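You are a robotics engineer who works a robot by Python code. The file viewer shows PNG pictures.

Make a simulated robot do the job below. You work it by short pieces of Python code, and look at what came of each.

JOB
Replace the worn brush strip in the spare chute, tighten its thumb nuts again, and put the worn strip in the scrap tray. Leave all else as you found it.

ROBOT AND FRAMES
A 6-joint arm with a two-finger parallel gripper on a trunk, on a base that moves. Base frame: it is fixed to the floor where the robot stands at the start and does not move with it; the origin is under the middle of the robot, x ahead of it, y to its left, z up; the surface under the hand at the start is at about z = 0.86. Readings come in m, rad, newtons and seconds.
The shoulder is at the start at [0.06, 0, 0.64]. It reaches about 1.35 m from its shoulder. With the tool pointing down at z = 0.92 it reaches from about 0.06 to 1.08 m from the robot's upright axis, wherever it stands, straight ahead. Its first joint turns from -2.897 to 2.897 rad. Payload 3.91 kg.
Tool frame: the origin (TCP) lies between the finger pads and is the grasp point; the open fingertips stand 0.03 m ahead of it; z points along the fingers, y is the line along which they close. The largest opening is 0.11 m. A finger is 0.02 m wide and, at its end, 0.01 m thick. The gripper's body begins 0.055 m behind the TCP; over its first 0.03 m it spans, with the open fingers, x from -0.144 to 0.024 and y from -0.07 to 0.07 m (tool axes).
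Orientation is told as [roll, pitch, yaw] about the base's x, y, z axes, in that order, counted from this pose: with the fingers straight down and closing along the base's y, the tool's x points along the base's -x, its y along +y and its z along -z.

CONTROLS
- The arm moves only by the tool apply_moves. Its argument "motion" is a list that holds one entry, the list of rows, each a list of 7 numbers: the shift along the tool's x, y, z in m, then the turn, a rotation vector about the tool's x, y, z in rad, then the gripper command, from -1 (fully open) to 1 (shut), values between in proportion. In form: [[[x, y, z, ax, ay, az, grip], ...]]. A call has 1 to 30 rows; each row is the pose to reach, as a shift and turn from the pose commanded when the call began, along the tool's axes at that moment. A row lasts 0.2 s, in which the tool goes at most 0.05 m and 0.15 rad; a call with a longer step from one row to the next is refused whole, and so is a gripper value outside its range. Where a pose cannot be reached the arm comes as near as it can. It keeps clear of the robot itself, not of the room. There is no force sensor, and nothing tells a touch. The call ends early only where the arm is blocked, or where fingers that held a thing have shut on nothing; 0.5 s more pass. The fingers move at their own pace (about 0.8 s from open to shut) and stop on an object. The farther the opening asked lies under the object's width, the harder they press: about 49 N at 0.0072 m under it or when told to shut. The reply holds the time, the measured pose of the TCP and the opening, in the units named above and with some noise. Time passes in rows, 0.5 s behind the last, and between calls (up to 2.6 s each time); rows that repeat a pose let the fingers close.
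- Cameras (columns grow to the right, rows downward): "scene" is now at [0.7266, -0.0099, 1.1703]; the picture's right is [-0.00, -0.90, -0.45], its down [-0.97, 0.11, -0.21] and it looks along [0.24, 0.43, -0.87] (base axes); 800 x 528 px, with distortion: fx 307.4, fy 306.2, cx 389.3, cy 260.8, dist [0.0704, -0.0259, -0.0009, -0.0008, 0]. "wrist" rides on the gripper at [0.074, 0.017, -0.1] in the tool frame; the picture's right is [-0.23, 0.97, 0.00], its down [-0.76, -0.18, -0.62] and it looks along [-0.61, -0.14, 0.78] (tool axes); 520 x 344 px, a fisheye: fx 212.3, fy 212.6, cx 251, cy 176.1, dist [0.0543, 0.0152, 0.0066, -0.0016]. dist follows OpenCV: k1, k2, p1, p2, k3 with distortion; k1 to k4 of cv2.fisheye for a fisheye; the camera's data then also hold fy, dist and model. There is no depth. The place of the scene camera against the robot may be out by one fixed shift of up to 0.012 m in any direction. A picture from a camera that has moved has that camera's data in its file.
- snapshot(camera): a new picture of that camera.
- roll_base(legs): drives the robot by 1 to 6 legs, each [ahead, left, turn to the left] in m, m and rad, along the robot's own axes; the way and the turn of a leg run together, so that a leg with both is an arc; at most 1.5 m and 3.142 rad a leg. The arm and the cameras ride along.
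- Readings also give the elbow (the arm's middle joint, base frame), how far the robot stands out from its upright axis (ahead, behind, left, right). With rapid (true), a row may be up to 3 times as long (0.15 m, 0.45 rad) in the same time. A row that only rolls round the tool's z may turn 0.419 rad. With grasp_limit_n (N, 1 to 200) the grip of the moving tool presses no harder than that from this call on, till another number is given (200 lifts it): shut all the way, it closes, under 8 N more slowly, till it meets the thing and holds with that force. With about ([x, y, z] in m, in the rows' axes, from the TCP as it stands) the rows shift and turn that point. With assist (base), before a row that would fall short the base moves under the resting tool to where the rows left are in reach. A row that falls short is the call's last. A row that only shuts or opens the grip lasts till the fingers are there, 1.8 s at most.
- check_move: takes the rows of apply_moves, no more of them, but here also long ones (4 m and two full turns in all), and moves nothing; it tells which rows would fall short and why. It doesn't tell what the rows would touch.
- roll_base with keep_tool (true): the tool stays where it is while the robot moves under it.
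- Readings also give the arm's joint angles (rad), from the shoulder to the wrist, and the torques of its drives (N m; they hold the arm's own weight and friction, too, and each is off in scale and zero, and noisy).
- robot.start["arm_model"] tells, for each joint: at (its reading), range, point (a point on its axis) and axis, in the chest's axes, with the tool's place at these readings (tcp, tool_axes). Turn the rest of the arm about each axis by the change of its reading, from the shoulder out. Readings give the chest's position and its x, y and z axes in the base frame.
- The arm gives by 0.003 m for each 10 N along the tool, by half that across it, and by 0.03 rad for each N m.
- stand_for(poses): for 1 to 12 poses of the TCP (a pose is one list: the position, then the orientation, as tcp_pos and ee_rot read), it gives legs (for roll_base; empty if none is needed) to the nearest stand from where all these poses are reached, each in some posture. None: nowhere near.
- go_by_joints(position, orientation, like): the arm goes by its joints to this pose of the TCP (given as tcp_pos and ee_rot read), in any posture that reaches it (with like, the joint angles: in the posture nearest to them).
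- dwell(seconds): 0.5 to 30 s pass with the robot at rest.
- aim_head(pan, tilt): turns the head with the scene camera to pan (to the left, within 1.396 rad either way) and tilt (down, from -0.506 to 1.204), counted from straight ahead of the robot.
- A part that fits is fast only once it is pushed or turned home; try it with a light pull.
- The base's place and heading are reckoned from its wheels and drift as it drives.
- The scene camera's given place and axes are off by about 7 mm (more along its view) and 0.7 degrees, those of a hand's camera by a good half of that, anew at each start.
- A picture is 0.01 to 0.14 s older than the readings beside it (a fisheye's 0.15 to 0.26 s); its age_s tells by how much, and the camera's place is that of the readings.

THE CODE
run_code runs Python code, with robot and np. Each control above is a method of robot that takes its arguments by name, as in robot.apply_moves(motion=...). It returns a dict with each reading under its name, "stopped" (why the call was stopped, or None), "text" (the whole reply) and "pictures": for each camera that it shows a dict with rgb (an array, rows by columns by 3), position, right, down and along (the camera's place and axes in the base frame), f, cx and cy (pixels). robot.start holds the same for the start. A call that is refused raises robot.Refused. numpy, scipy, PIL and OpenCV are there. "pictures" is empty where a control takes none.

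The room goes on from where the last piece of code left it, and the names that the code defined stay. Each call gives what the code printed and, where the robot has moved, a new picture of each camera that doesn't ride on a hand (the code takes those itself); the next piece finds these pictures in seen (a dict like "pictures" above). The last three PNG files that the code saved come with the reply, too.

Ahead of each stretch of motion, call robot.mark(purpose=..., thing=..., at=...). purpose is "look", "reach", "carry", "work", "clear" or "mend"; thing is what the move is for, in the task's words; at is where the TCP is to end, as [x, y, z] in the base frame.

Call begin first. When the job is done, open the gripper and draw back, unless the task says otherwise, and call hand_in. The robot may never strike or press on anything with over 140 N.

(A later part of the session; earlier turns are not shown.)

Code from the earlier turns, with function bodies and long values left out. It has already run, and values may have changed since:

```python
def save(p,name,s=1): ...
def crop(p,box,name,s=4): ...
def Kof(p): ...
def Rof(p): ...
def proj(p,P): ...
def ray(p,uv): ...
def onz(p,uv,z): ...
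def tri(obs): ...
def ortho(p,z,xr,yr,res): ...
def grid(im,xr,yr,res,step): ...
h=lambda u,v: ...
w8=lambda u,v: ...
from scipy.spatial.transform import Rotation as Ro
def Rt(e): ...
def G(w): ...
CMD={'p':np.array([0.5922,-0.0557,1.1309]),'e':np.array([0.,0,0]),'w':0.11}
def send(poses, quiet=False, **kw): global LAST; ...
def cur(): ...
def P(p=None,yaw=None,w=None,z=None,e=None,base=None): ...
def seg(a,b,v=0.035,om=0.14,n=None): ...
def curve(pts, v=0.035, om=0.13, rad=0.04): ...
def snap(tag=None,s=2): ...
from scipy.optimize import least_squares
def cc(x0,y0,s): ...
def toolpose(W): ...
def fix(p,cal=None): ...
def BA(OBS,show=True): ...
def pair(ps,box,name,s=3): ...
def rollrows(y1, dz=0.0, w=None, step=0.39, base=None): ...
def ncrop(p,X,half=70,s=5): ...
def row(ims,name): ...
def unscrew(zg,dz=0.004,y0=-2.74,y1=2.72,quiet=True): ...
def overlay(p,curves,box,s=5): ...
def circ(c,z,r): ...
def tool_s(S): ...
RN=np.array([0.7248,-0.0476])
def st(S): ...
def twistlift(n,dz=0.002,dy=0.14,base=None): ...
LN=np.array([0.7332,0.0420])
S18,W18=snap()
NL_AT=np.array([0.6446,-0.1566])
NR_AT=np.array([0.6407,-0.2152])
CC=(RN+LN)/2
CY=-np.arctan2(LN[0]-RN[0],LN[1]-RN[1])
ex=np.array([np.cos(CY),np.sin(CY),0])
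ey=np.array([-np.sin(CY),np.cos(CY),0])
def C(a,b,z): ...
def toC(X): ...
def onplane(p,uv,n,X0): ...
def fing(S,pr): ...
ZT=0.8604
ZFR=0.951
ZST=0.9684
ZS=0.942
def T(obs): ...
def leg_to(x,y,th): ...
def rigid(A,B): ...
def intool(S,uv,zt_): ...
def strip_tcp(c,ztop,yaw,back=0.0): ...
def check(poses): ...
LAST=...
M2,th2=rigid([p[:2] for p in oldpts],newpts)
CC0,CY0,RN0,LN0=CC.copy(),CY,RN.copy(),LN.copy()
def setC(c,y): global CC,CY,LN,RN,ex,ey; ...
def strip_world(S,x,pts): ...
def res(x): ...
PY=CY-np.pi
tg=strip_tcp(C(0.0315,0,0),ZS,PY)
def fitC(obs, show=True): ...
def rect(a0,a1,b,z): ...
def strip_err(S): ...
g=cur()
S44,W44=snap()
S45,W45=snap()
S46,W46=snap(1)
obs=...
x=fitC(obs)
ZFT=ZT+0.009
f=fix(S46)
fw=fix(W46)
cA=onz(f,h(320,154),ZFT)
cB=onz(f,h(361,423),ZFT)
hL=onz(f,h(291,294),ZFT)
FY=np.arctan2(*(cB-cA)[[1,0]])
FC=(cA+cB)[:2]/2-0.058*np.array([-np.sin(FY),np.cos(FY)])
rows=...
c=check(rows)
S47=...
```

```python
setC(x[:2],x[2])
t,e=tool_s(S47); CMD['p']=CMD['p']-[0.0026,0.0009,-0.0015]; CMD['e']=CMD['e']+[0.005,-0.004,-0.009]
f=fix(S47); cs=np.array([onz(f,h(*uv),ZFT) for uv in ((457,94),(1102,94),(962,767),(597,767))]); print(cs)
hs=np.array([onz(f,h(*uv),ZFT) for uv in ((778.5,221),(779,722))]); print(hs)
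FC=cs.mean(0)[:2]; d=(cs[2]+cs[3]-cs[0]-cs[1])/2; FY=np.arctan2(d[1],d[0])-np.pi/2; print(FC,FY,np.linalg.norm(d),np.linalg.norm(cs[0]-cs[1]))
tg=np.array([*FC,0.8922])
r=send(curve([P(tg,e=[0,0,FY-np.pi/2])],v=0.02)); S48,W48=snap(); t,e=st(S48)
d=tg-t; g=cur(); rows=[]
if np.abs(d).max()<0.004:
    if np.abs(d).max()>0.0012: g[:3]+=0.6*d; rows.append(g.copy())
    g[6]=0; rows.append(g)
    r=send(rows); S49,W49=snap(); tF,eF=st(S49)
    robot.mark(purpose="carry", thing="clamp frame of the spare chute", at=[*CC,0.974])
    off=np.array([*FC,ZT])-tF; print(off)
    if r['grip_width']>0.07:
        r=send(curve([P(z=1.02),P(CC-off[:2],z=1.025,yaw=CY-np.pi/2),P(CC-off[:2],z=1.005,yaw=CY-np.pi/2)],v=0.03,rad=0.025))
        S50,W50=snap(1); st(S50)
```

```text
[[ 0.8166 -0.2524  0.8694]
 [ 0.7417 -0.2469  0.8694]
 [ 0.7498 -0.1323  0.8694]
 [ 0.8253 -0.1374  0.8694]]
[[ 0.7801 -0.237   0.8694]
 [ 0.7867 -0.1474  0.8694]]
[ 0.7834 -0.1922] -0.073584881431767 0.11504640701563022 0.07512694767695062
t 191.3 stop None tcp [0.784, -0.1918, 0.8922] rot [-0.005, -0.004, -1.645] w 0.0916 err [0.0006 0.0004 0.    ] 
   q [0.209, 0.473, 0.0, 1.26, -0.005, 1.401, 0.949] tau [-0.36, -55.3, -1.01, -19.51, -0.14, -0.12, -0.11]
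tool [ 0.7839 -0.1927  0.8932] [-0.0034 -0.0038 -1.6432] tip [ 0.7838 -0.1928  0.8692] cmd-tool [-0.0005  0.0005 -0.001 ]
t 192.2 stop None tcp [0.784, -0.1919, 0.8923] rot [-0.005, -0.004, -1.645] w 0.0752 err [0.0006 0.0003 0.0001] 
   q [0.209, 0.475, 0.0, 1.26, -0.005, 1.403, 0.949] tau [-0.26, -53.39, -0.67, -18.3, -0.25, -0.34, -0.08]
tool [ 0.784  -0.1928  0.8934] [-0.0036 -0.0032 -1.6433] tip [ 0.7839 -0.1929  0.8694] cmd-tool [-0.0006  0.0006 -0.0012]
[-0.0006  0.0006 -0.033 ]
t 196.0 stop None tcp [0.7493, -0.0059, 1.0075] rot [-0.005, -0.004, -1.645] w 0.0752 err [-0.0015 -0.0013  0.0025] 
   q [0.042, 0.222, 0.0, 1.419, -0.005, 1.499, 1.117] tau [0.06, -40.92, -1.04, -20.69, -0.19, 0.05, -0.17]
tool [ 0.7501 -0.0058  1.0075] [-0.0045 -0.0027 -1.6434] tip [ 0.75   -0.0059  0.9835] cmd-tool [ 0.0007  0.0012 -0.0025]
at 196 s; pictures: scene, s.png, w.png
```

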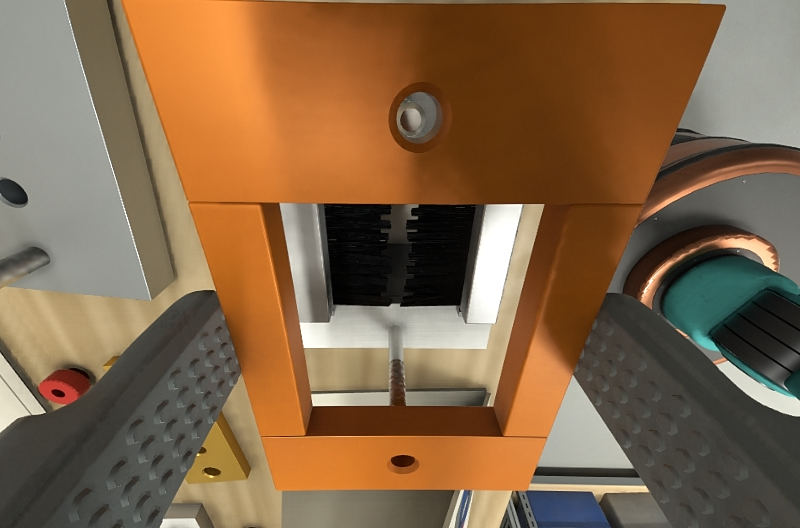

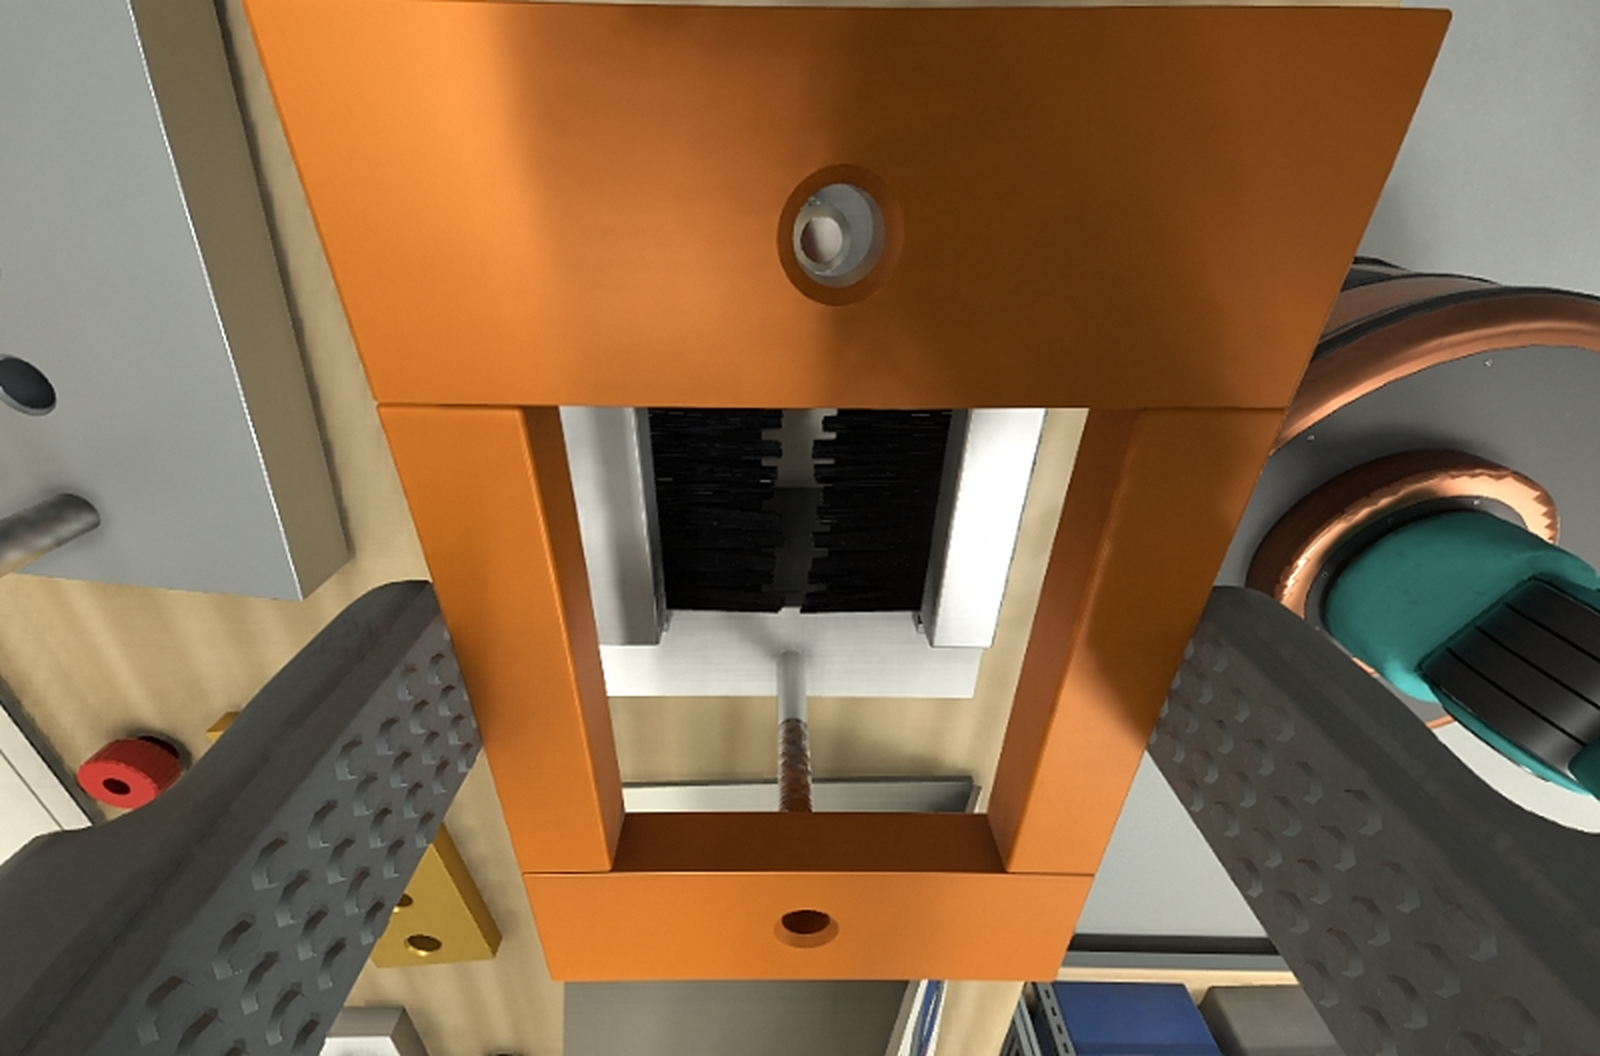

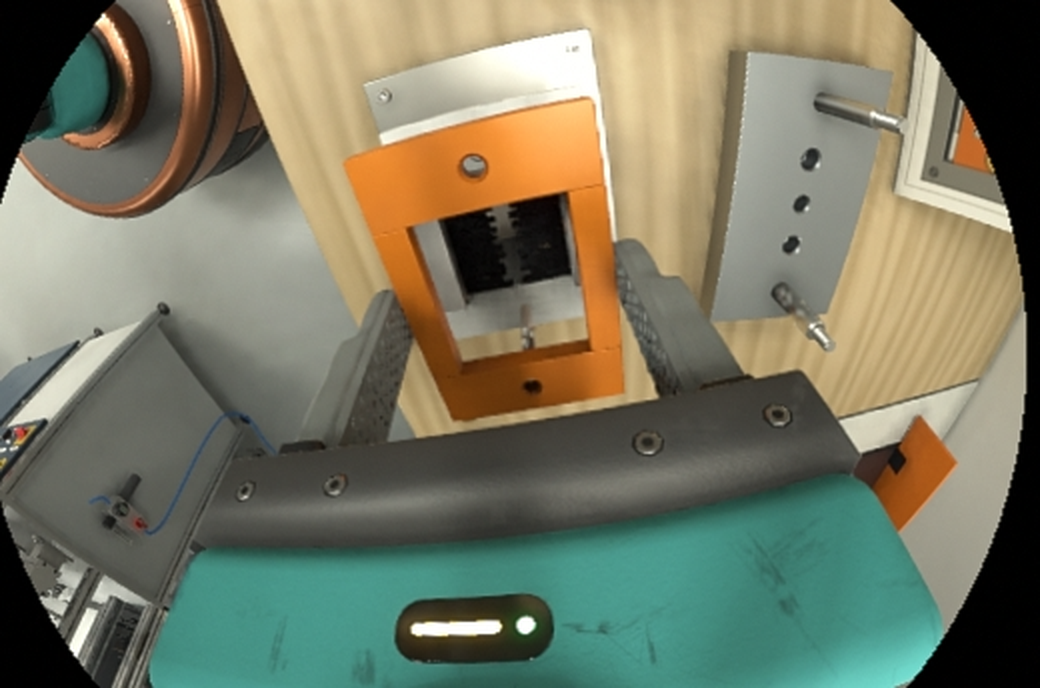

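```python
f=fix(S50); t,e=tool_s(S50); Rr=Rt(e)
# frame pose by its top-face points in this picture
fp=np.array([[0,-0.045,0],[0,0.045,0],[-0.0375,-0.0575,0],[0.0375,0.0575,0],[-0.0375,0.0575,0],[0.0375,-0.0317,0],[-0.0375,-0.0317,0],[0.0375,0.0317,0],[-0.0375,0.0317,0]])
fuv=np.array([h(840,236),h(806,929),h(1452,11),h(552,979),h(1056,981),h(377,404),h(1289,409),h(522,873),h(1095,876)])
s=least_squares(lambda x:(proj(f,x[:3]+Ro.from_euler('xyz',x[3:]).apply(fp))-fuv).ravel(),[*CC,0.983,0,0,CY],x_scale=0.001)
print(s.x,np.round(s.fun,1),CY)
Hb=s.x[:3]+Ro.from_euler('xyz',s.x[3:]).apply([[0,-0.045,-0.009],[0,0.045,-0.009]])
Htool=(Hb-t)@Rr; print(toC(Hb)); print('stud R seen',toC(onz(f,h(822,239),ZST)))
def holes(S):
    t,e=tool_s(S); c=toC(t+Htool@Rt(e).T)-[[0,-0.045,0],[0,0.045,0]]; print('holes off',c.round(4).tolist()); return c
c=holes(S50)
```

```text
[ 0.7496 -0.0053  0.9836  0.0014  0.0038 -0.072 ] [-0.1 -0.5  0.1  0.2  0.4  0.   0.3  0.4 -0.6  0.3  0.2  0.3 -0.8  0.2
 -0.1 -0.4  0.5 -0.4] -0.07824630887460339
[[-0.0002 -0.0463  0.9745]
 [-0.0008  0.0437  0.9747]]
stud R seen [ 0.0001 -0.0449  0.9684]
holes off [[-0.0002, -0.0013, 0.9745], [-0.0008, -0.0013, 0.9747]]
at 196 s; pictures: none, as the robot has not moved
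```

```python
g=cur(); m=c.mean(0); g[:3]-=0.8*(m[0]*ex+m[1]*ey); g[5]-=0.005; g[2]+=0.970-m[2]
r=send([g]); S,W=snap(); st(S); c=holes(S)
if np.abs(c[:,:2]).max()<0.0012:
    g=cur(); m=c.mean(0); g[:3]-=0.4*(m[0]*ex+m[1]*ey); z0=g[2]
    r=send([P(z=z0-0.002*k,base=g) for k in (1,2,3,4)]); S,W=snap(); st(S); c2=holes(S)
    if m[2]-c2[:,2].mean()>0.0065:
        z0=CMD['p'][2]; dz=0.9412-c2[:,2].mean()
        r=send([P(z=z0+dz*k/7) for k in range(1,8)]); S,W=snap(); st(S); c3=holes(S)
save(W,'w.png',2)
```

```text
t 196.6 stop None tcp [0.7496, -0.0051, 1.0027] rot [-0.005, -0.002, -1.653] w 0.0752 err [-0.0017 -0.0014  0.0023] 
   q [0.04, 0.222, 0.0, 1.428, -0.005, 1.492, 1.127] tau [-0.89, -41.97, -0.69, -20.36, -0.1, -0.09, -0.1]
tool [ 0.7502 -0.0047  1.0028] [-0.0061 -0.0021 -1.6524] tip [ 0.7501 -0.0048  0.9788] cmd-tool [ 0.0011  0.0011 -0.0024]
holes off [[-0.0007, -0.0002, 0.9698], [-0.0005, -0.0002, 0.97]]
t 197.8 stop None tcp [0.7508, -0.004, 0.9916] rot [-0.005, -0.004, -1.653] w 0.0752 err [-0.0008 -0.0004 -0.0008] 
   q [0.038, 0.222, 0.0, 1.447, -0.005, 1.471, 1.129] tau [-1.04, -41.88, -0.82, -19.91, 0.12, 0.19, -0.08]
tool [ 0.7511 -0.0039  0.9926] [-0.0048 -0.0034 -1.6522] tip [ 0.751  -0.0039  0.9686] cmd-tool [ 0.0004  0.0003 -0.0002]
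holes off [[0.0002, 0.0007, 0.9596], [0.0004, 0.0007, 0.9597]]
t 199.4 stop None tcp [0.7507, -0.0035, 0.9764] rot [-0.005, -0.005, -1.651] w 0.0752 err [-0.0009  0.0001  0.0025] 
   q [0.037, 0.223, 0.0, 1.471, -0.005, 1.445, 1.129] tau [-1.67, -37.52, -0.97, -16.65, 0.59, 0.14, -0.16]
tool [ 0.7513 -0.0041  0.978 ] [-0.0052 -0.0032 -1.6504] tip [ 0.7512 -0.0041  0.954 ] cmd-tool [ 0.0002  0.0005 -0.004 ]
holes off [[0.0005, 0.0006, 0.945], [0.0005, 0.0006, 0.9451]]
at 199 s; pictures: scene, w.png
```

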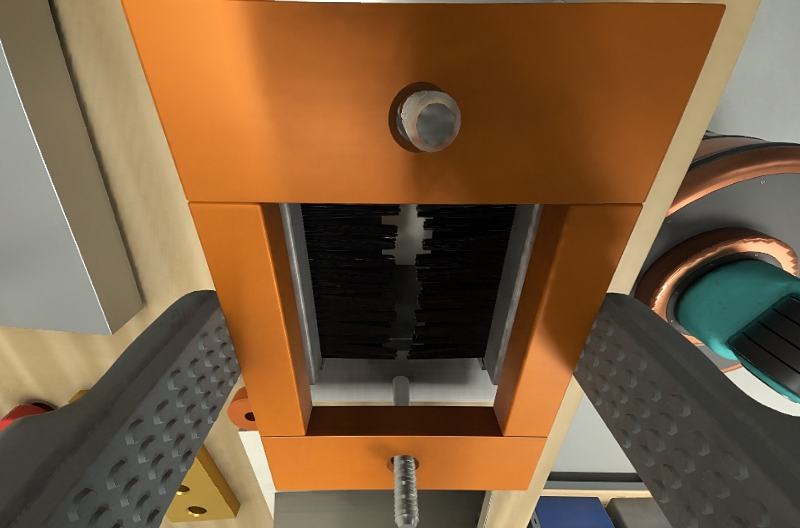

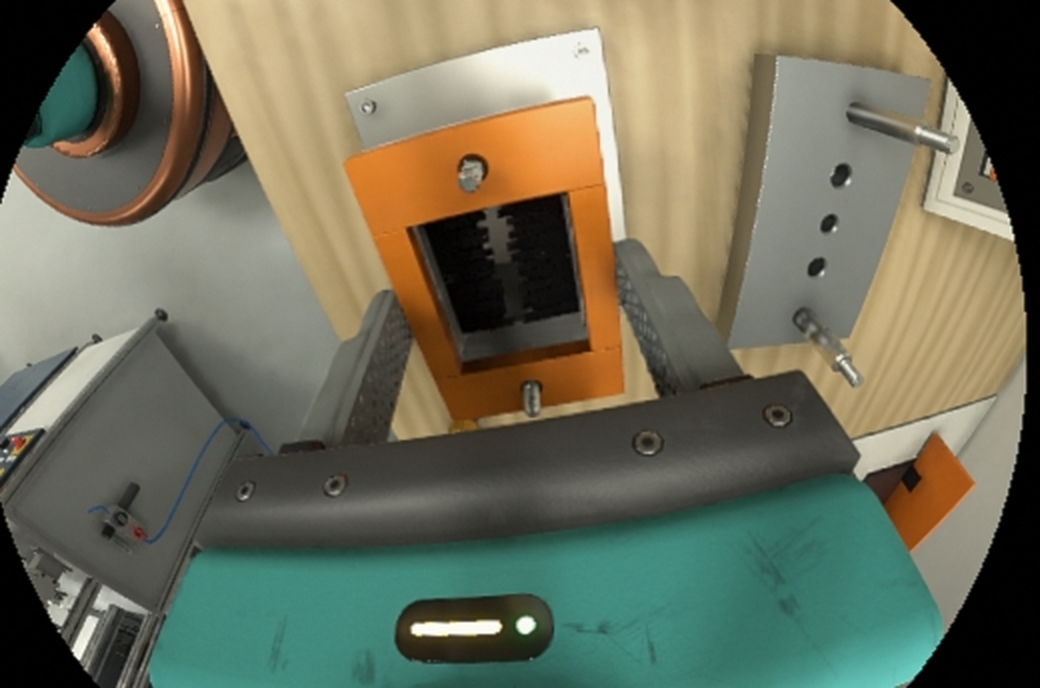

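```python
robot.mark(purpose="work", thing="clamp frame of the spare chute", at=[*CC,0.975])
g=cur(); g[:3]-=0.0007*ex+0.0009*ey
r=send([g]); S,W=snap(); st(S); c3=holes(S)
```

```text
t 199.9 stop None tcp [0.7514, -0.0041, 0.9745] rot [-0.003, -0.005, -1.651] w 0.0752 err [0.0006 0.0003 0.0006] 
   q [0.038, 0.223, 0.0, 1.477, -0.005, 1.44, 1.127] tau [0.04, -39.58, -1.04, -19.96, -0.17, 0.08, -0.13]
tool [ 0.7512 -0.0042  0.9753] [-0.004  -0.0028 -1.6511] tip [ 0.7511 -0.0042  0.9513] cmd-tool [-0.0004 -0.0003 -0.0014]
holes off [[0.0003, 0.0005, 0.9423], [0.0005, 0.0005, 0.9425]]
at 200 s; pictures: scene
```

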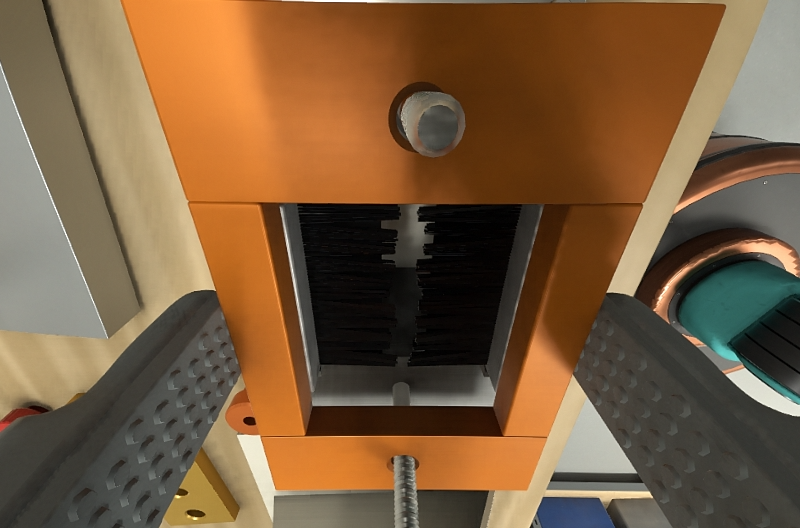

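```python
robot.mark(purpose="clear", thing="clamp frame of the spare chute", at=[*CC,1.02])
r=send([P(w=0.09)],quiet=True); S51,W51=snap(); st(S51)
CMD['p']=CMD['p']+[-0.0003,-0.0004,0.0013]; CMD['e']=CMD['e']+[-0.003,-0.002,0]
nl=M2(NL_AT); nr=M2(NR_AT); print(nl,nr)
robot.mark(purpose="reach", thing="left thumb nut", at=[*nl,0.894])
r=send(curve([P(z=1.025),P([0.69,-0.12,1.02],e=[0,0,-0.45],w=0.055),P([*nl,0.97],e=[0,0,-0.05],w=0.04),P([*nl,0.925],e=[0,0,0.05],w=0.04)],om=0.145,rad=0.025))
S52,W52=snap(); st(S52)
row([overlay(S51,[rect(-0.0375,0.0375,0.0317,ZFR),circ(RN,ZFR,0.0045),circ(LN,ZFR,0.0045)],(150,50,680,500),2),overlay(S52,[circ(nl,ZT+0.016,0.0122),circ(nl,ZT+0.016,0.0032)],(340,250,480,380),6)],'a.png')
```

```text
tool [ 0.7511 -0.0048  0.975 ] [-0.0047 -0.0024 -1.6512] tip [ 0.7509 -0.0049  0.951 ] cmd-tool [-0.0003  0.0004 -0.0011]
[ 0.6682 -0.1592] [ 0.6652 -0.2178]
t 204.4 stop None tcp [0.6691, -0.1604, 0.9231] rot [0.001, 0.004, 0.052] w 0.0391 err [ 0.0009 -0.0012 -0.0019] 
   q [0.274, 0.279, 0.0, 1.496, -0.002, 1.367, -0.81] tau [-0.57, -43.88, -1.0, -19.9, 0.08, -0.04, -0.12]
tool [ 0.6687 -0.1599  0.9239] [0.0004 0.0044 0.0504] tip [ 0.6686 -0.1599  0.8999] cmd-tool [-0.0005  0.0007  0.0011]
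at 204 s; pictures: scene, a.png
```

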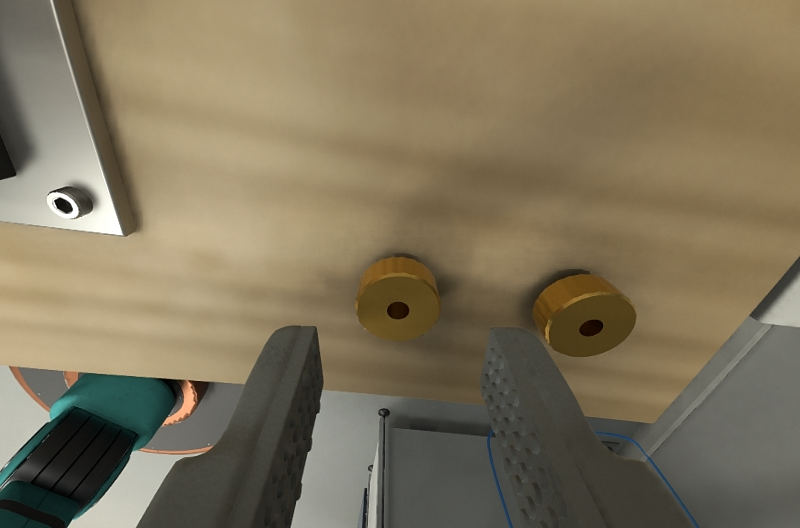

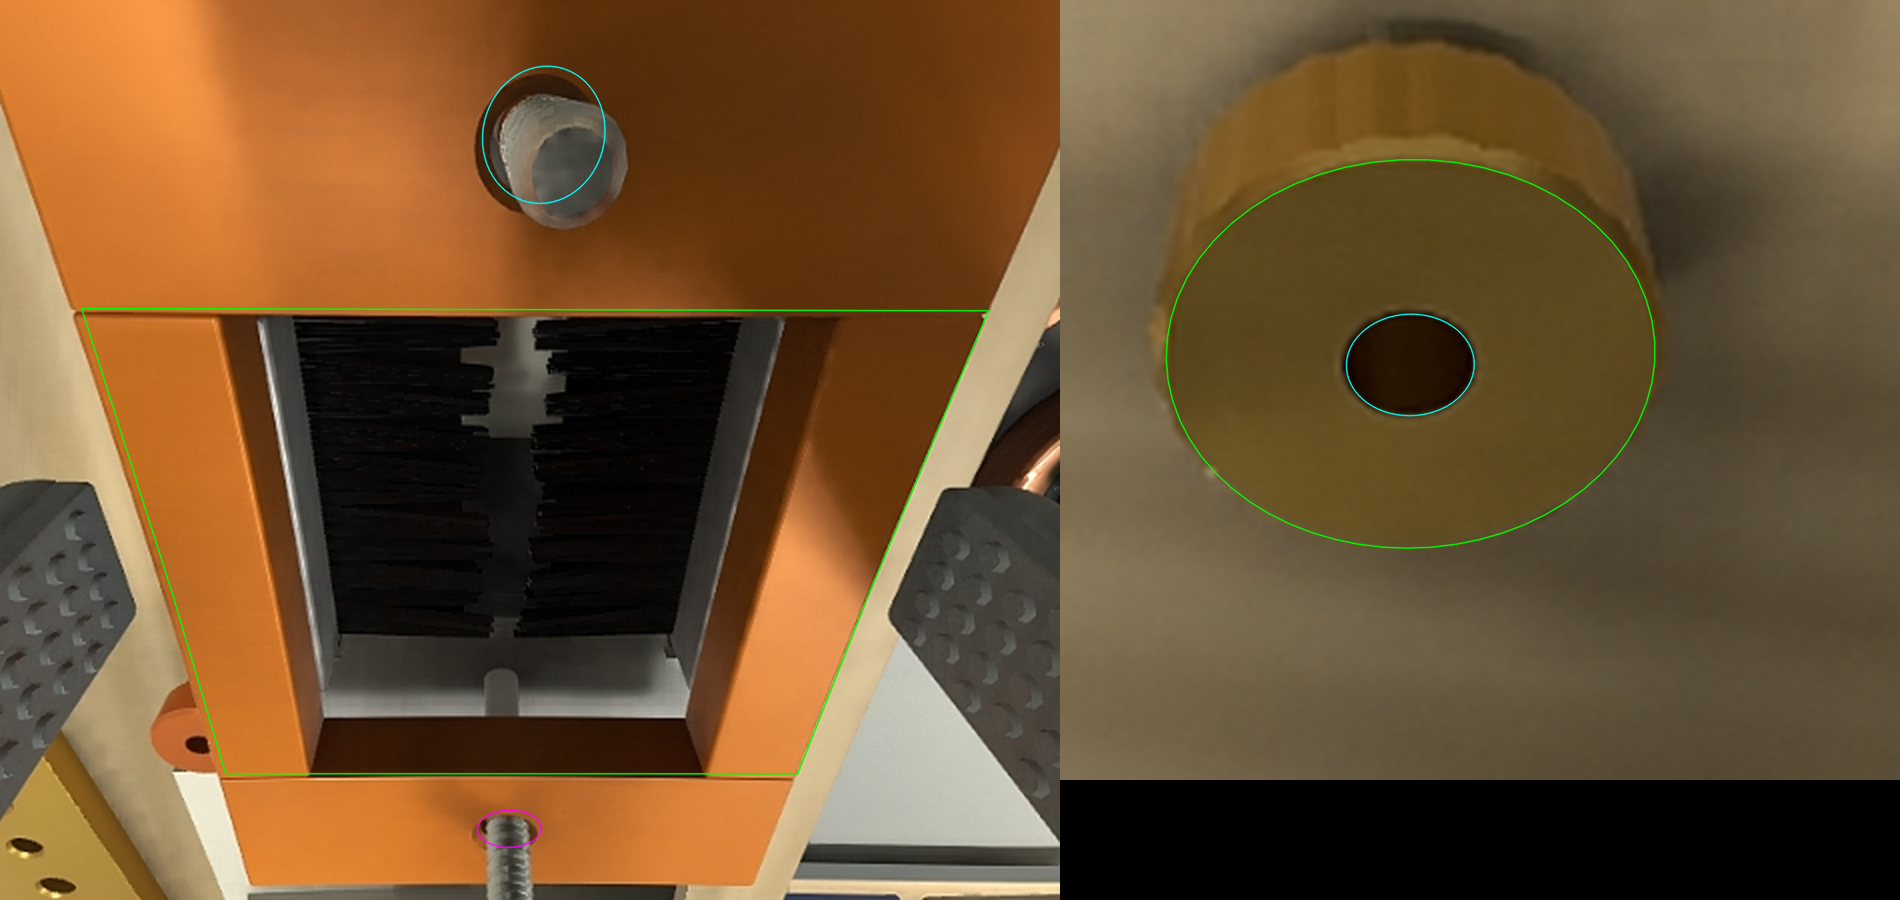

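```python
def tipof(S,zz=0.0245):
    t,e=tool_s(S); return t+Rt(e)@[0,0,zz]
def picknut(n):
    r=send(curve([P(n,z=0.8935)],v=0.02)); S,W=snap(); st(S)
    d=n-tipof(S)[:2]; print('off',d)
    if np.abs(d).max()>0.004: return None
    if abs(d[0])>0.0005 or abs(d[1])>0.0012:
        g=cur(); g[:2]+=0.8*d; send([g]); S,W=snap(); st(S); print('off',n-tipof(S)[:2])
    r=send([P(w=0)]); S,W=snap(); st(S); return S
S53=picknut(nl+[0,0.0001])
if S53 is not None and LAST['grip_width']>0.022:
    robot.mark(purpose="carry", thing="left thumb nut", at=[*LN,0.988])
    rows=curve([P(z=1.025,yaw=0.3),P([0.715,-0.06,1.03],yaw=1.3),P([*LN,1.022],yaw=2.15),P([*LN,1.006],yaw=2.28)],om=0.145,rad=0.015)
    c=check(rows); print(c)
    if 'every row' in c:
        r=send(rows); S54,W54=snap(); st(S54)
        row([ncrop(p,tool_s(p)[0]-[0,0,0.03],90,5) for p in (S53,S54)],'a.png')
```

```text
t 205.6 stop None tcp [0.67, -0.159, 0.8922] rot [0.001, 0.004, 0.052] w 0.0391 err [ 0.0018  0.0001 -0.0013] 
   q [0.272, 0.286, 0.0, 1.541, -0.002, 1.314, -0.808] tau [-1.3, -44.61, -0.62, -19.13, 0.12, -0.05, -0.12]
tool [ 0.6694 -0.1592  0.8933] [0.0002 0.0043 0.0501] tip [ 0.6693 -0.1592  0.8693] cmd-tool [-0.0012  0.0001  0.0002]
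off [-0.0011  0.0001]
t 206.2 stop None tcp [0.6682, -0.1594, 0.8929] rot [0.001, 0.004, 0.052] w 0.0391 err [ 0.0009 -0.0004 -0.0006] 
   q [0.274, 0.284, 0.0, 1.543, -0.002, 1.314, -0.81] tau [-0.39, -43.94, -0.63, -19.5, 0.14, -0.1, -0.17]
tool [ 0.6677 -0.1591  0.894 ] [0.0002 0.0041 0.0501] tip [ 0.6676 -0.1591  0.87  ] cmd-tool [-0.0004  0.0001 -0.0005]
off [0.0006 0.    ]
t 206.7 stop None tcp [0.6684, -0.1595, 0.8926] rot [0.003, 0.004, 0.052] w 0.0243 err [ 0.0011 -0.0005 -0.0009] 
   q [0.274, 0.284, 0.0, 1.541, -0.002, 1.314, -0.81] tau [-0.6, -42.94, -0.77, -19.64, 0.09, -0.11, -0.12]
tool [ 0.668  -0.1593  0.8937] [0.0014 0.0046 0.05  ] tip [ 0.6679 -0.1592  0.8697] cmd-tool [-0.0007  0.0003 -0.0002]
every row is in reach
t 211.7 stop None tcp [0.7536, 0.0413, 1.0041] rot [0.005, 0.0, 2.276] w 0.0243 err [-0.0001  0.0005 -0.0019] 
   q [-0.017, 0.188, 0.0, 1.468, -0.003, 1.482, -2.744] tau [-0.37, -38.58, -0.82, -20.05, 0.09, 0.1, -0.19]
tool [0.7539 0.0407 1.005 ] [0.0032 0.0017 2.2777] tip [0.7538 0.0406 0.981 ] cmd-tool [-0.0001  0.0001  0.001 ]
at 212 s; pictures: scene, a.png
```

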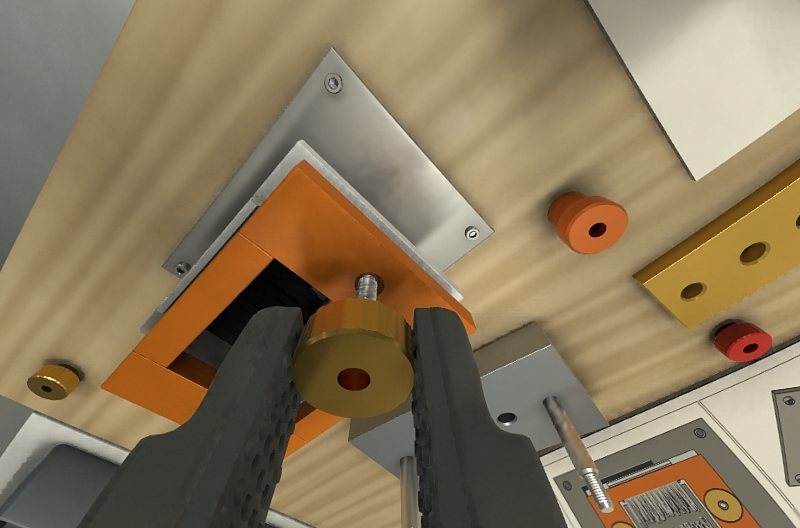

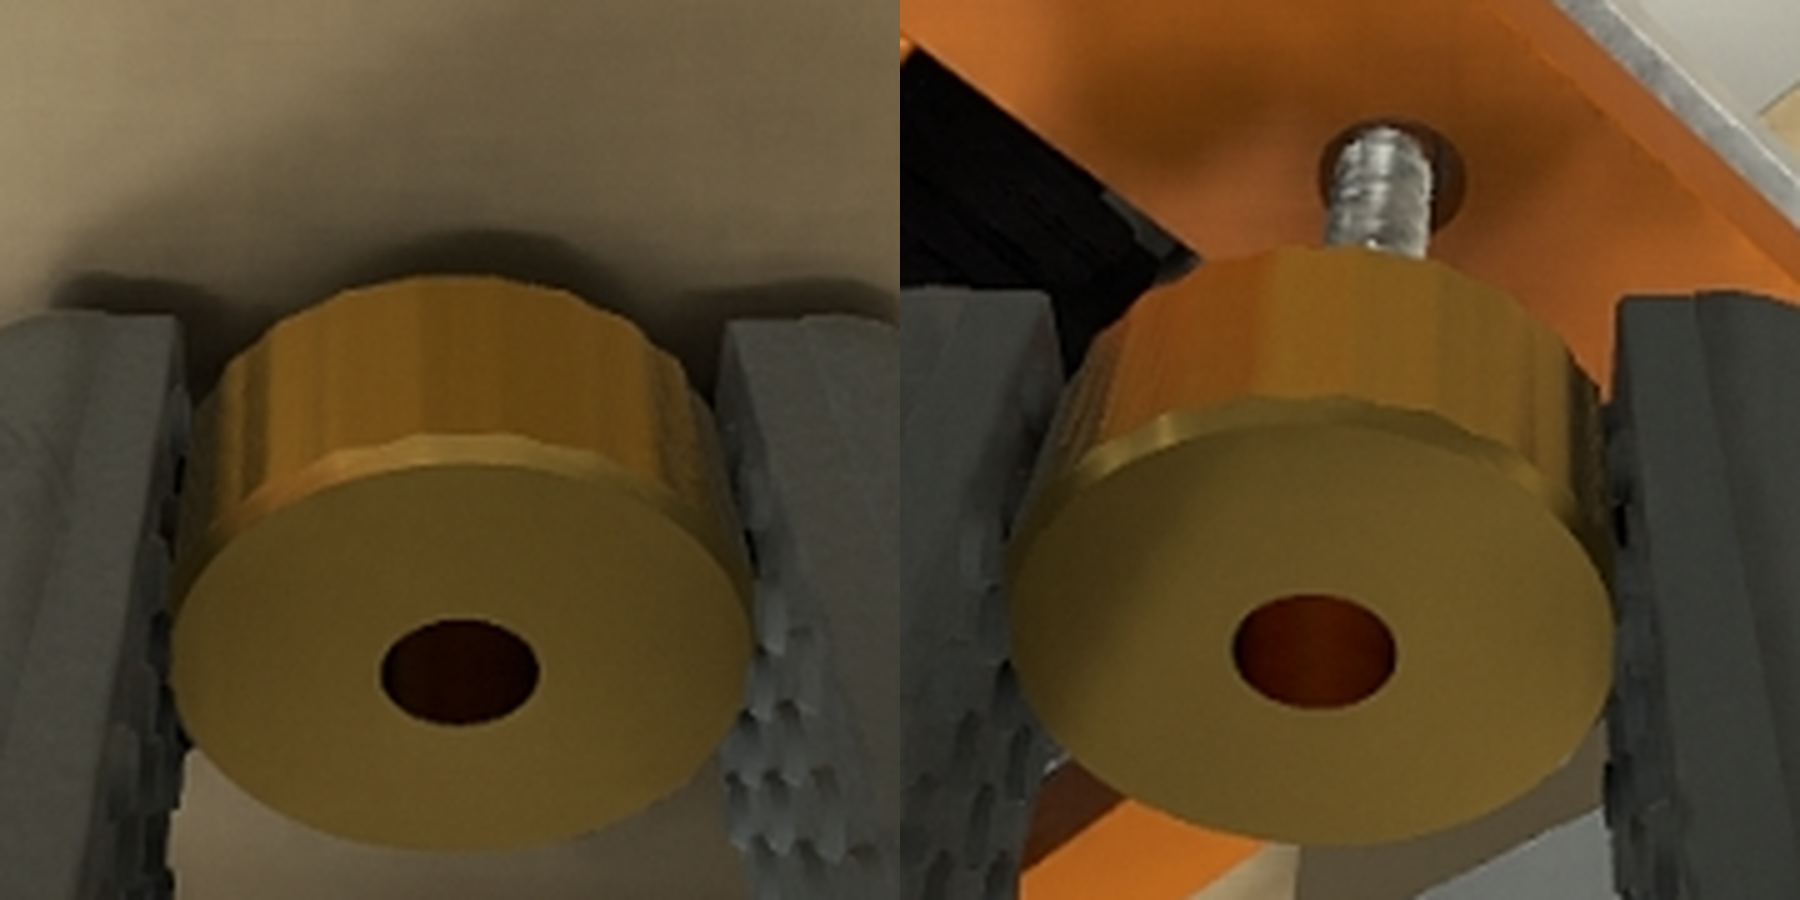

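```python
NB=tool_s(S53)[0][2]-ZT; print(NB)
def nutview(S,c,s=4):
    z=tool_s(S)[0][2]-NB+0.016; u,v=np.round(proj(fix(S),[*c,z-0.012])[0]).astype(int)
    return overlay(S,[circ(c,z,0.0122),circ(c,z,0.0032),circ(c,ZFR,0.003)],(u-75,v-80,u+75,v+90),s)
ims=[nutview(S54,LN)]
robot.mark(purpose="work", thing="left thumb nut", at=[*LN,0.9845])
r=send(twistlift(7,-0.0012,-0.14)); S,W=snap(); t,e=st(S); ims.append(nutview(S,LN))
if t[2]-CMD['p'][2]<0.002:
    r=send(twistlift(10,-0.0011,-0.14)); S,W=snap(); t,e=st(S); ims.append(nutview(S,LN))
print('nut above tight',t[2]-NB-ZFR)
row(ims,'a.png')
```

```text
0.03329454221505179
t 213.5 stop None tcp [0.7547, 0.0406, 0.997] rot [-0.005, 0.002, 1.303] w 0.0243 err [ 0.001  -0.0002 -0.0006] 
   q [-0.017, 0.187, 0.0, 1.485, -0.003, 1.463, -1.768] tau [-1.86, -39.25, -1.1, -19.05, 0.48, 0.41, -0.17]
tool [0.7537 0.0408 0.9966] [-0.0031  0.0044  1.3019] tip [0.7537 0.0406 0.9726] cmd-tool [0.    0.    0.001]
t 216.0 stop None tcp [0.7537, 0.0415, 0.9893] rot [-0.001, 0.003, -0.1] w 0.0243 err [-0.      0.0007  0.0027] 
   q [-0.017, 0.19, 0.0, 1.496, -0.002, 1.456, -0.368] tau [-0.56, -33.06, -0.79, -18.21, -0.14, -0.85, -0.18]
tool [0.7535 0.041  0.9886] [-0.0006  0.0042 -0.0998] tip [0.7534 0.041  0.9646] cmd-tool [ 0.0002 -0.0002 -0.002 ]
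nut above tight 0.004277033654150664
at 216 s; pictures: scene, a.png
```

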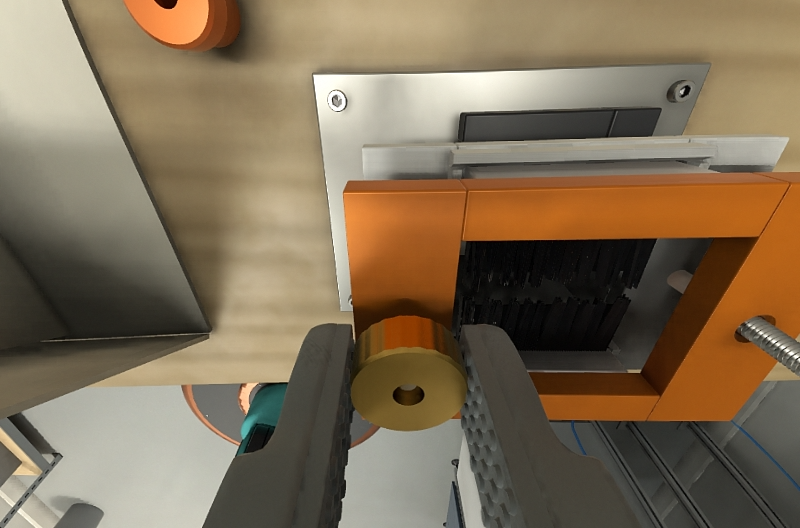

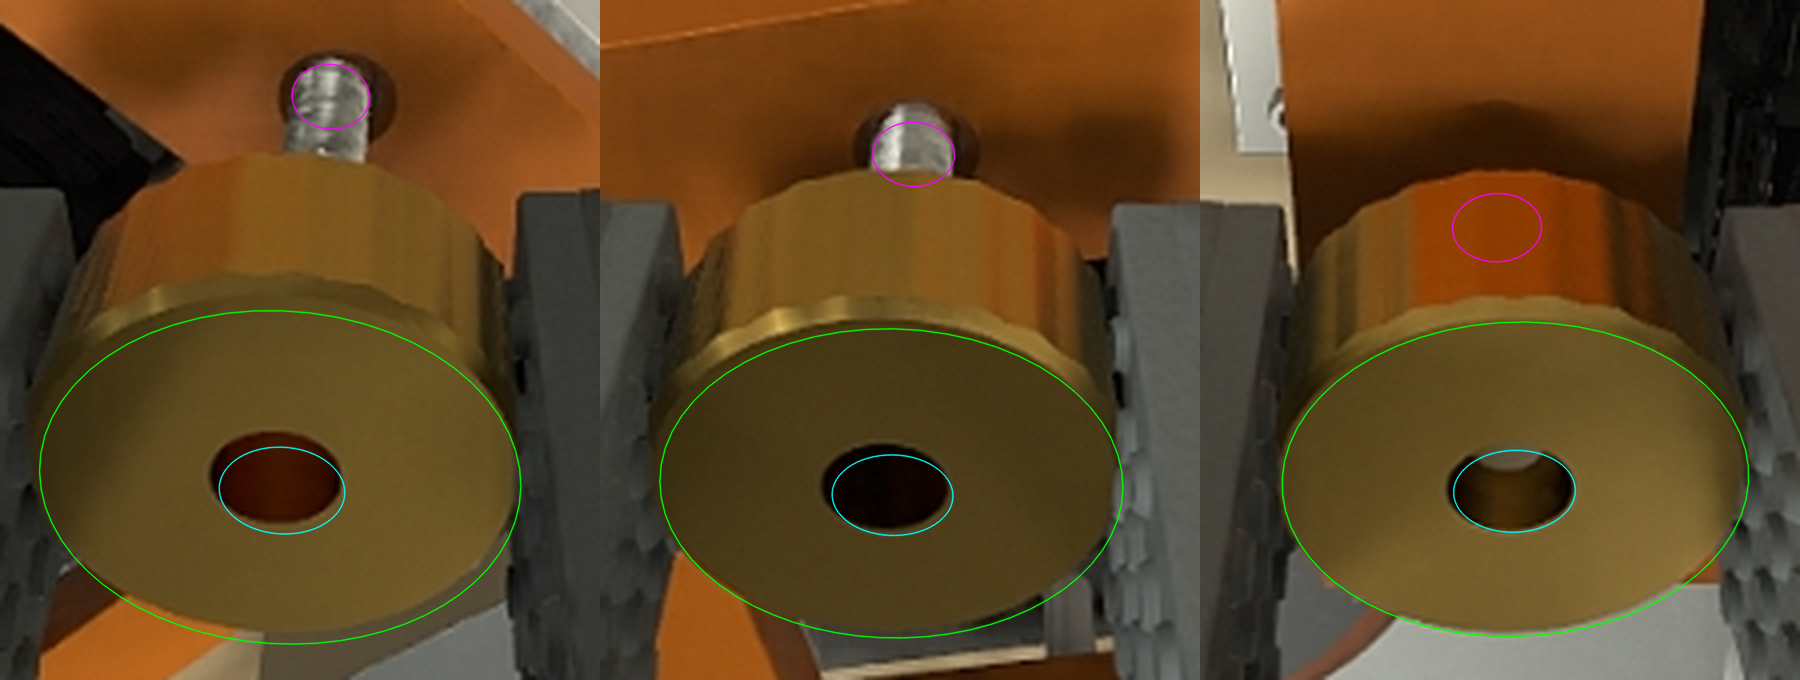

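```python
r=send(rollrows(-3.25,dz=-0.0006)); S,W=snap(); t,e=st(S); ims=[nutview(S,LN)]; print('above tight',t[2]-NB-ZFR)
def screw(zg,y0,y1,dz=-0.0012):
    o=P(w=0.036); rows=[o]+rollrows(y0,dz=zg-o[2],base=o); rows.append(P(w=0,base=rows[-1]))
    r=send(rows,quiet=True)
    if r['stopped']: return r
    return send(rollrows(y1,dz=dz))
if not r['stopped']:
    r=screw(0.9872,2.3,-3.25); S,W=snap(); t,e=st(S); ims.append(nutview(S,LN))
row(ims,'a.png')
```

```text
t 218.5 stop None tcp [0.7553, 0.0403, 0.9876] rot [0.002, 0.004, 3.04] w 0.0243 err [ 0.0016 -0.0005  0.0016] 
   q [-0.017, 0.19, 0.0, 1.497, 0.002, 1.449, 2.777] tau [1.59, -35.8, -0.66, -16.1, -0.55, 0.95, -0.13]
tool [0.755  0.0407 0.988 ] [0.0001 0.0034 3.0383] tip [0.7551 0.0407 0.964 ] cmd-tool [-0.0013  0.0001 -0.002 ]
above tight 0.0037355063131793154
t 227.2 stop None tcp [0.7533, 0.0405, 0.9841] rot [0.0, -0.001, 3.037] w 0.0248 err [-0.0004 -0.0003 -0.0019] 
   q [-0.017, 0.188, 0.0, 1.503, 0.0, 1.445, 2.779] tau [0.4, -39.48, -0.72, -21.13, -0.36, -0.02, -0.09]
tool [0.754  0.0407 0.9852] [0.0003 0.0009 3.0374] tip [0.754  0.0407 0.9612] cmd-tool [-0.0003  0.0001  0.0008]
at 227 s; pictures: scene, a.png
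```

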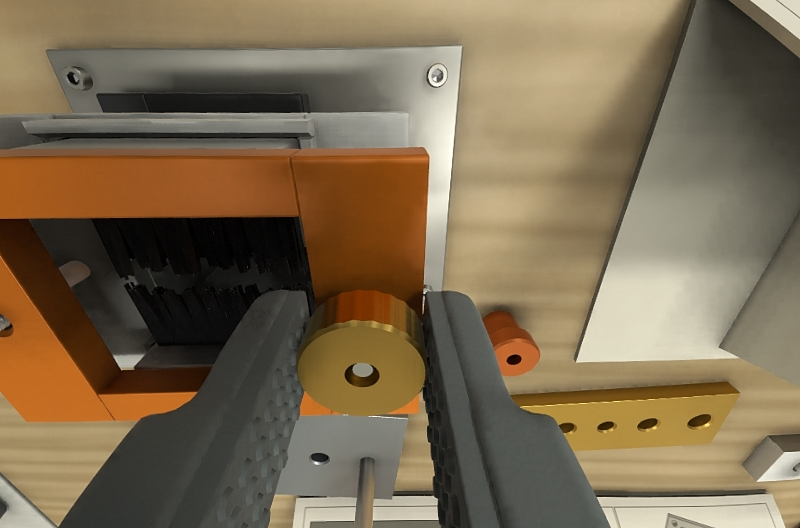

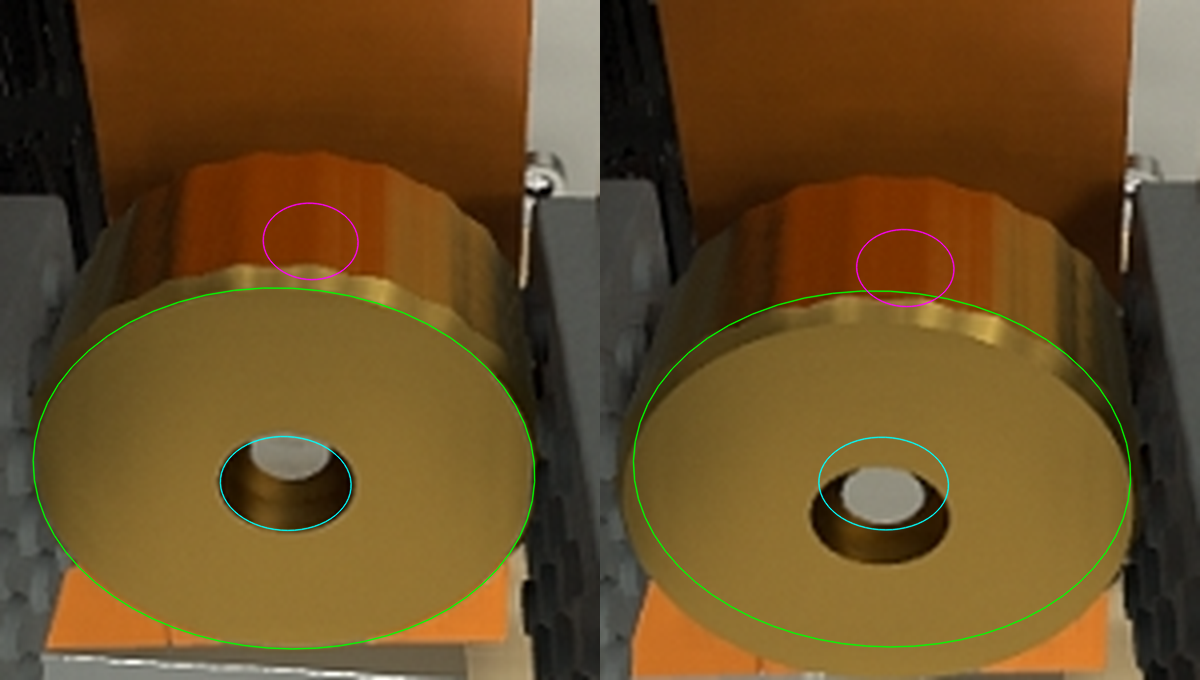

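```python
pl2=[]
for zg,y1 in ((0.9868,-3.25),(0.986,-3.25),(0.9852,-1.3)):
    r=screw(zg,2.3,y1,dz=-0.001 if y1<-3 else -0.0006); S,W=snap(); st(S); pl2.append(S)
    if r['stopped'] or abs(r['joint torques'][6]+0.13)>0.2: break
row([ncrop(p,[*LN,0.964],70,3) for p in pl2]+[ncrop(S18,[*LN0,0.964],70,3)],'a.png')
```

```text
t 236.2 stop None tcp [0.7555, 0.0413, 0.9854] rot [0.004, 0.002, 3.032] w 0.024 err [ 0.0018  0.0005 -0.0004] 
   q [-0.017, 0.188, 0.0, 1.503, -0.002, 1.443, 2.784] tau [1.2, -39.06, -1.19, -18.1, -0.58, 1.05, -0.15]
tool [0.7544 0.0408 0.9858] [0.003  0.0021 3.032 ] tip [0.7544 0.0407 0.9618] cmd-tool [-0.0006  0.      0.    ]
t 244.5 stop None tcp [0.7546, 0.0402, 0.9831] rot [0.001, 0.001, 3.035] w 0.0244 err [ 0.0009 -0.0006 -0.0019] 
   q [-0.017, 0.188, 0.0, 1.506, 0.0, 1.44, 2.78] tau [-1.97, -40.25, -0.74, -20.36, 0.25, 0.49, -0.14]
tool [0.7537 0.0409 0.9836] [0.001  0.0017 3.0349] tip [0.7537 0.0409 0.9596] cmd-tool [ 0.     -0.0001  0.0014]
t 251.8 stop None tcp [0.7551, 0.0406, 0.9829] rot [-0.003, 0.0, -1.299] w 0.0247 err [ 0.0014 -0.0002 -0.0017] 
   q [-0.017, 0.19, 0.0, 1.504, -0.002, 1.445, 0.831] tau [1.08, -42.05, -0.68, -19.58, -0.37, 0.95, -0.2]
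tool [0.7546 0.0402 0.9836] [-0.0027  0.0007 -1.2993] tip [0.7545 0.0402 0.9596] cmd-tool [-0.0009  0.0006  0.001 ]
at 252 s; pictures: scene, a.png
```

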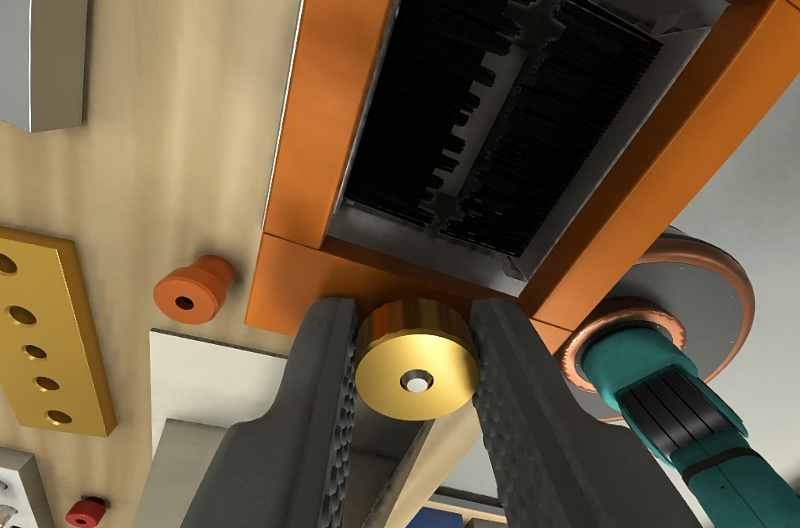

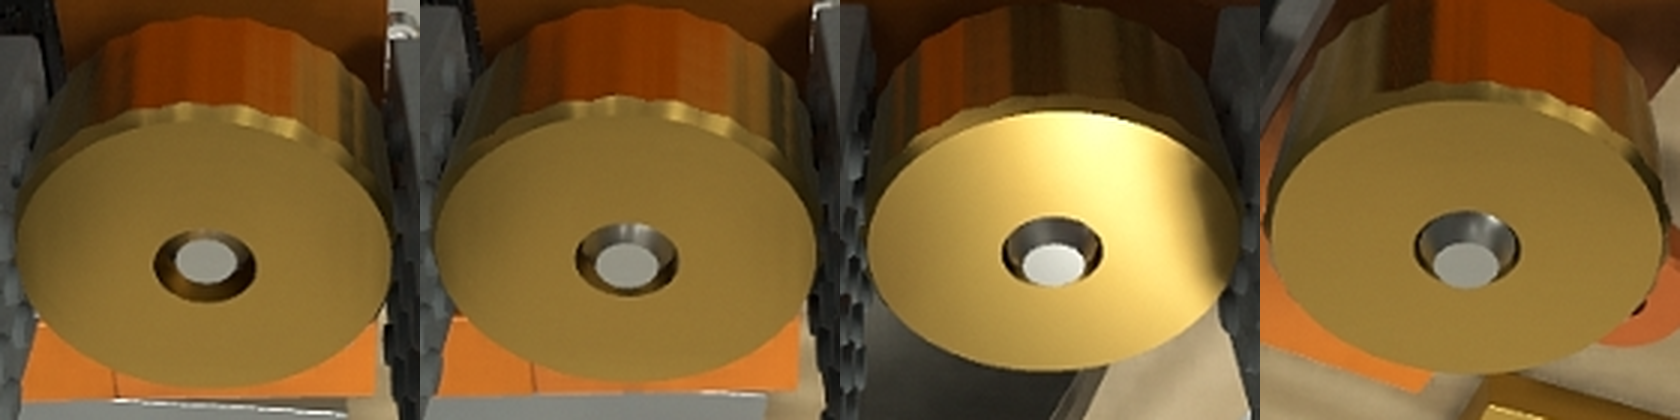

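```python
def snug(ymin,step=0.25,lim=0.3):
    while CMD['e'][2]-step>=ymin-1e-6:
        r=send([P(yaw=CMD['e'][2]-step)],quiet=True); tq=r['joint torques'][6]+0.13
        lag=(r['ee_rot'][2]-CMD['e'][2]+np.pi)%(2*np.pi)-np.pi
        print('yaw',round(CMD['e'][2],3),'torque',round(tq,2),'lag',round(lag,3),'w',r['grip_width'],r['stopped'])
        if r['stopped'] or abs(tq)>lim: break
    return r
r=snug(-3.3)
S55,W55=snap(); st(S55)
row([ncrop(p,[*LN,0.960],80,4) for p in (pl2[-1],S55)],'a.png')
```

```text
yaw -1.55 torque 0.03 lag 0.002 w 0.0247 None
yaw -1.8 torque -0.03 lag 0.007 w 0.0247 None
yaw -2.05 torque 0.04 lag 0.006 w 0.0247 None
yaw -2.3 torque 0.01 lag 0.002 w 0.0247 None
yaw -2.55 torque 0.01 lag 0.006 w 0.0247 None
yaw -2.8 torque -0.01 lag 0.001 w 0.0247 None
yaw -3.05 torque -0.02 lag 0.003 w 0.0247 None
yaw -3.3 torque -0.03 lag 0.004 w 0.0247 None
tool [0.7536 0.0408 0.9832] [-0.002   0.0001  2.9878] tip [0.7536 0.0409 0.9592] cmd-tool [ 0.0001 -0.      0.0014]
at 258 s; pictures: scene, a.png
```

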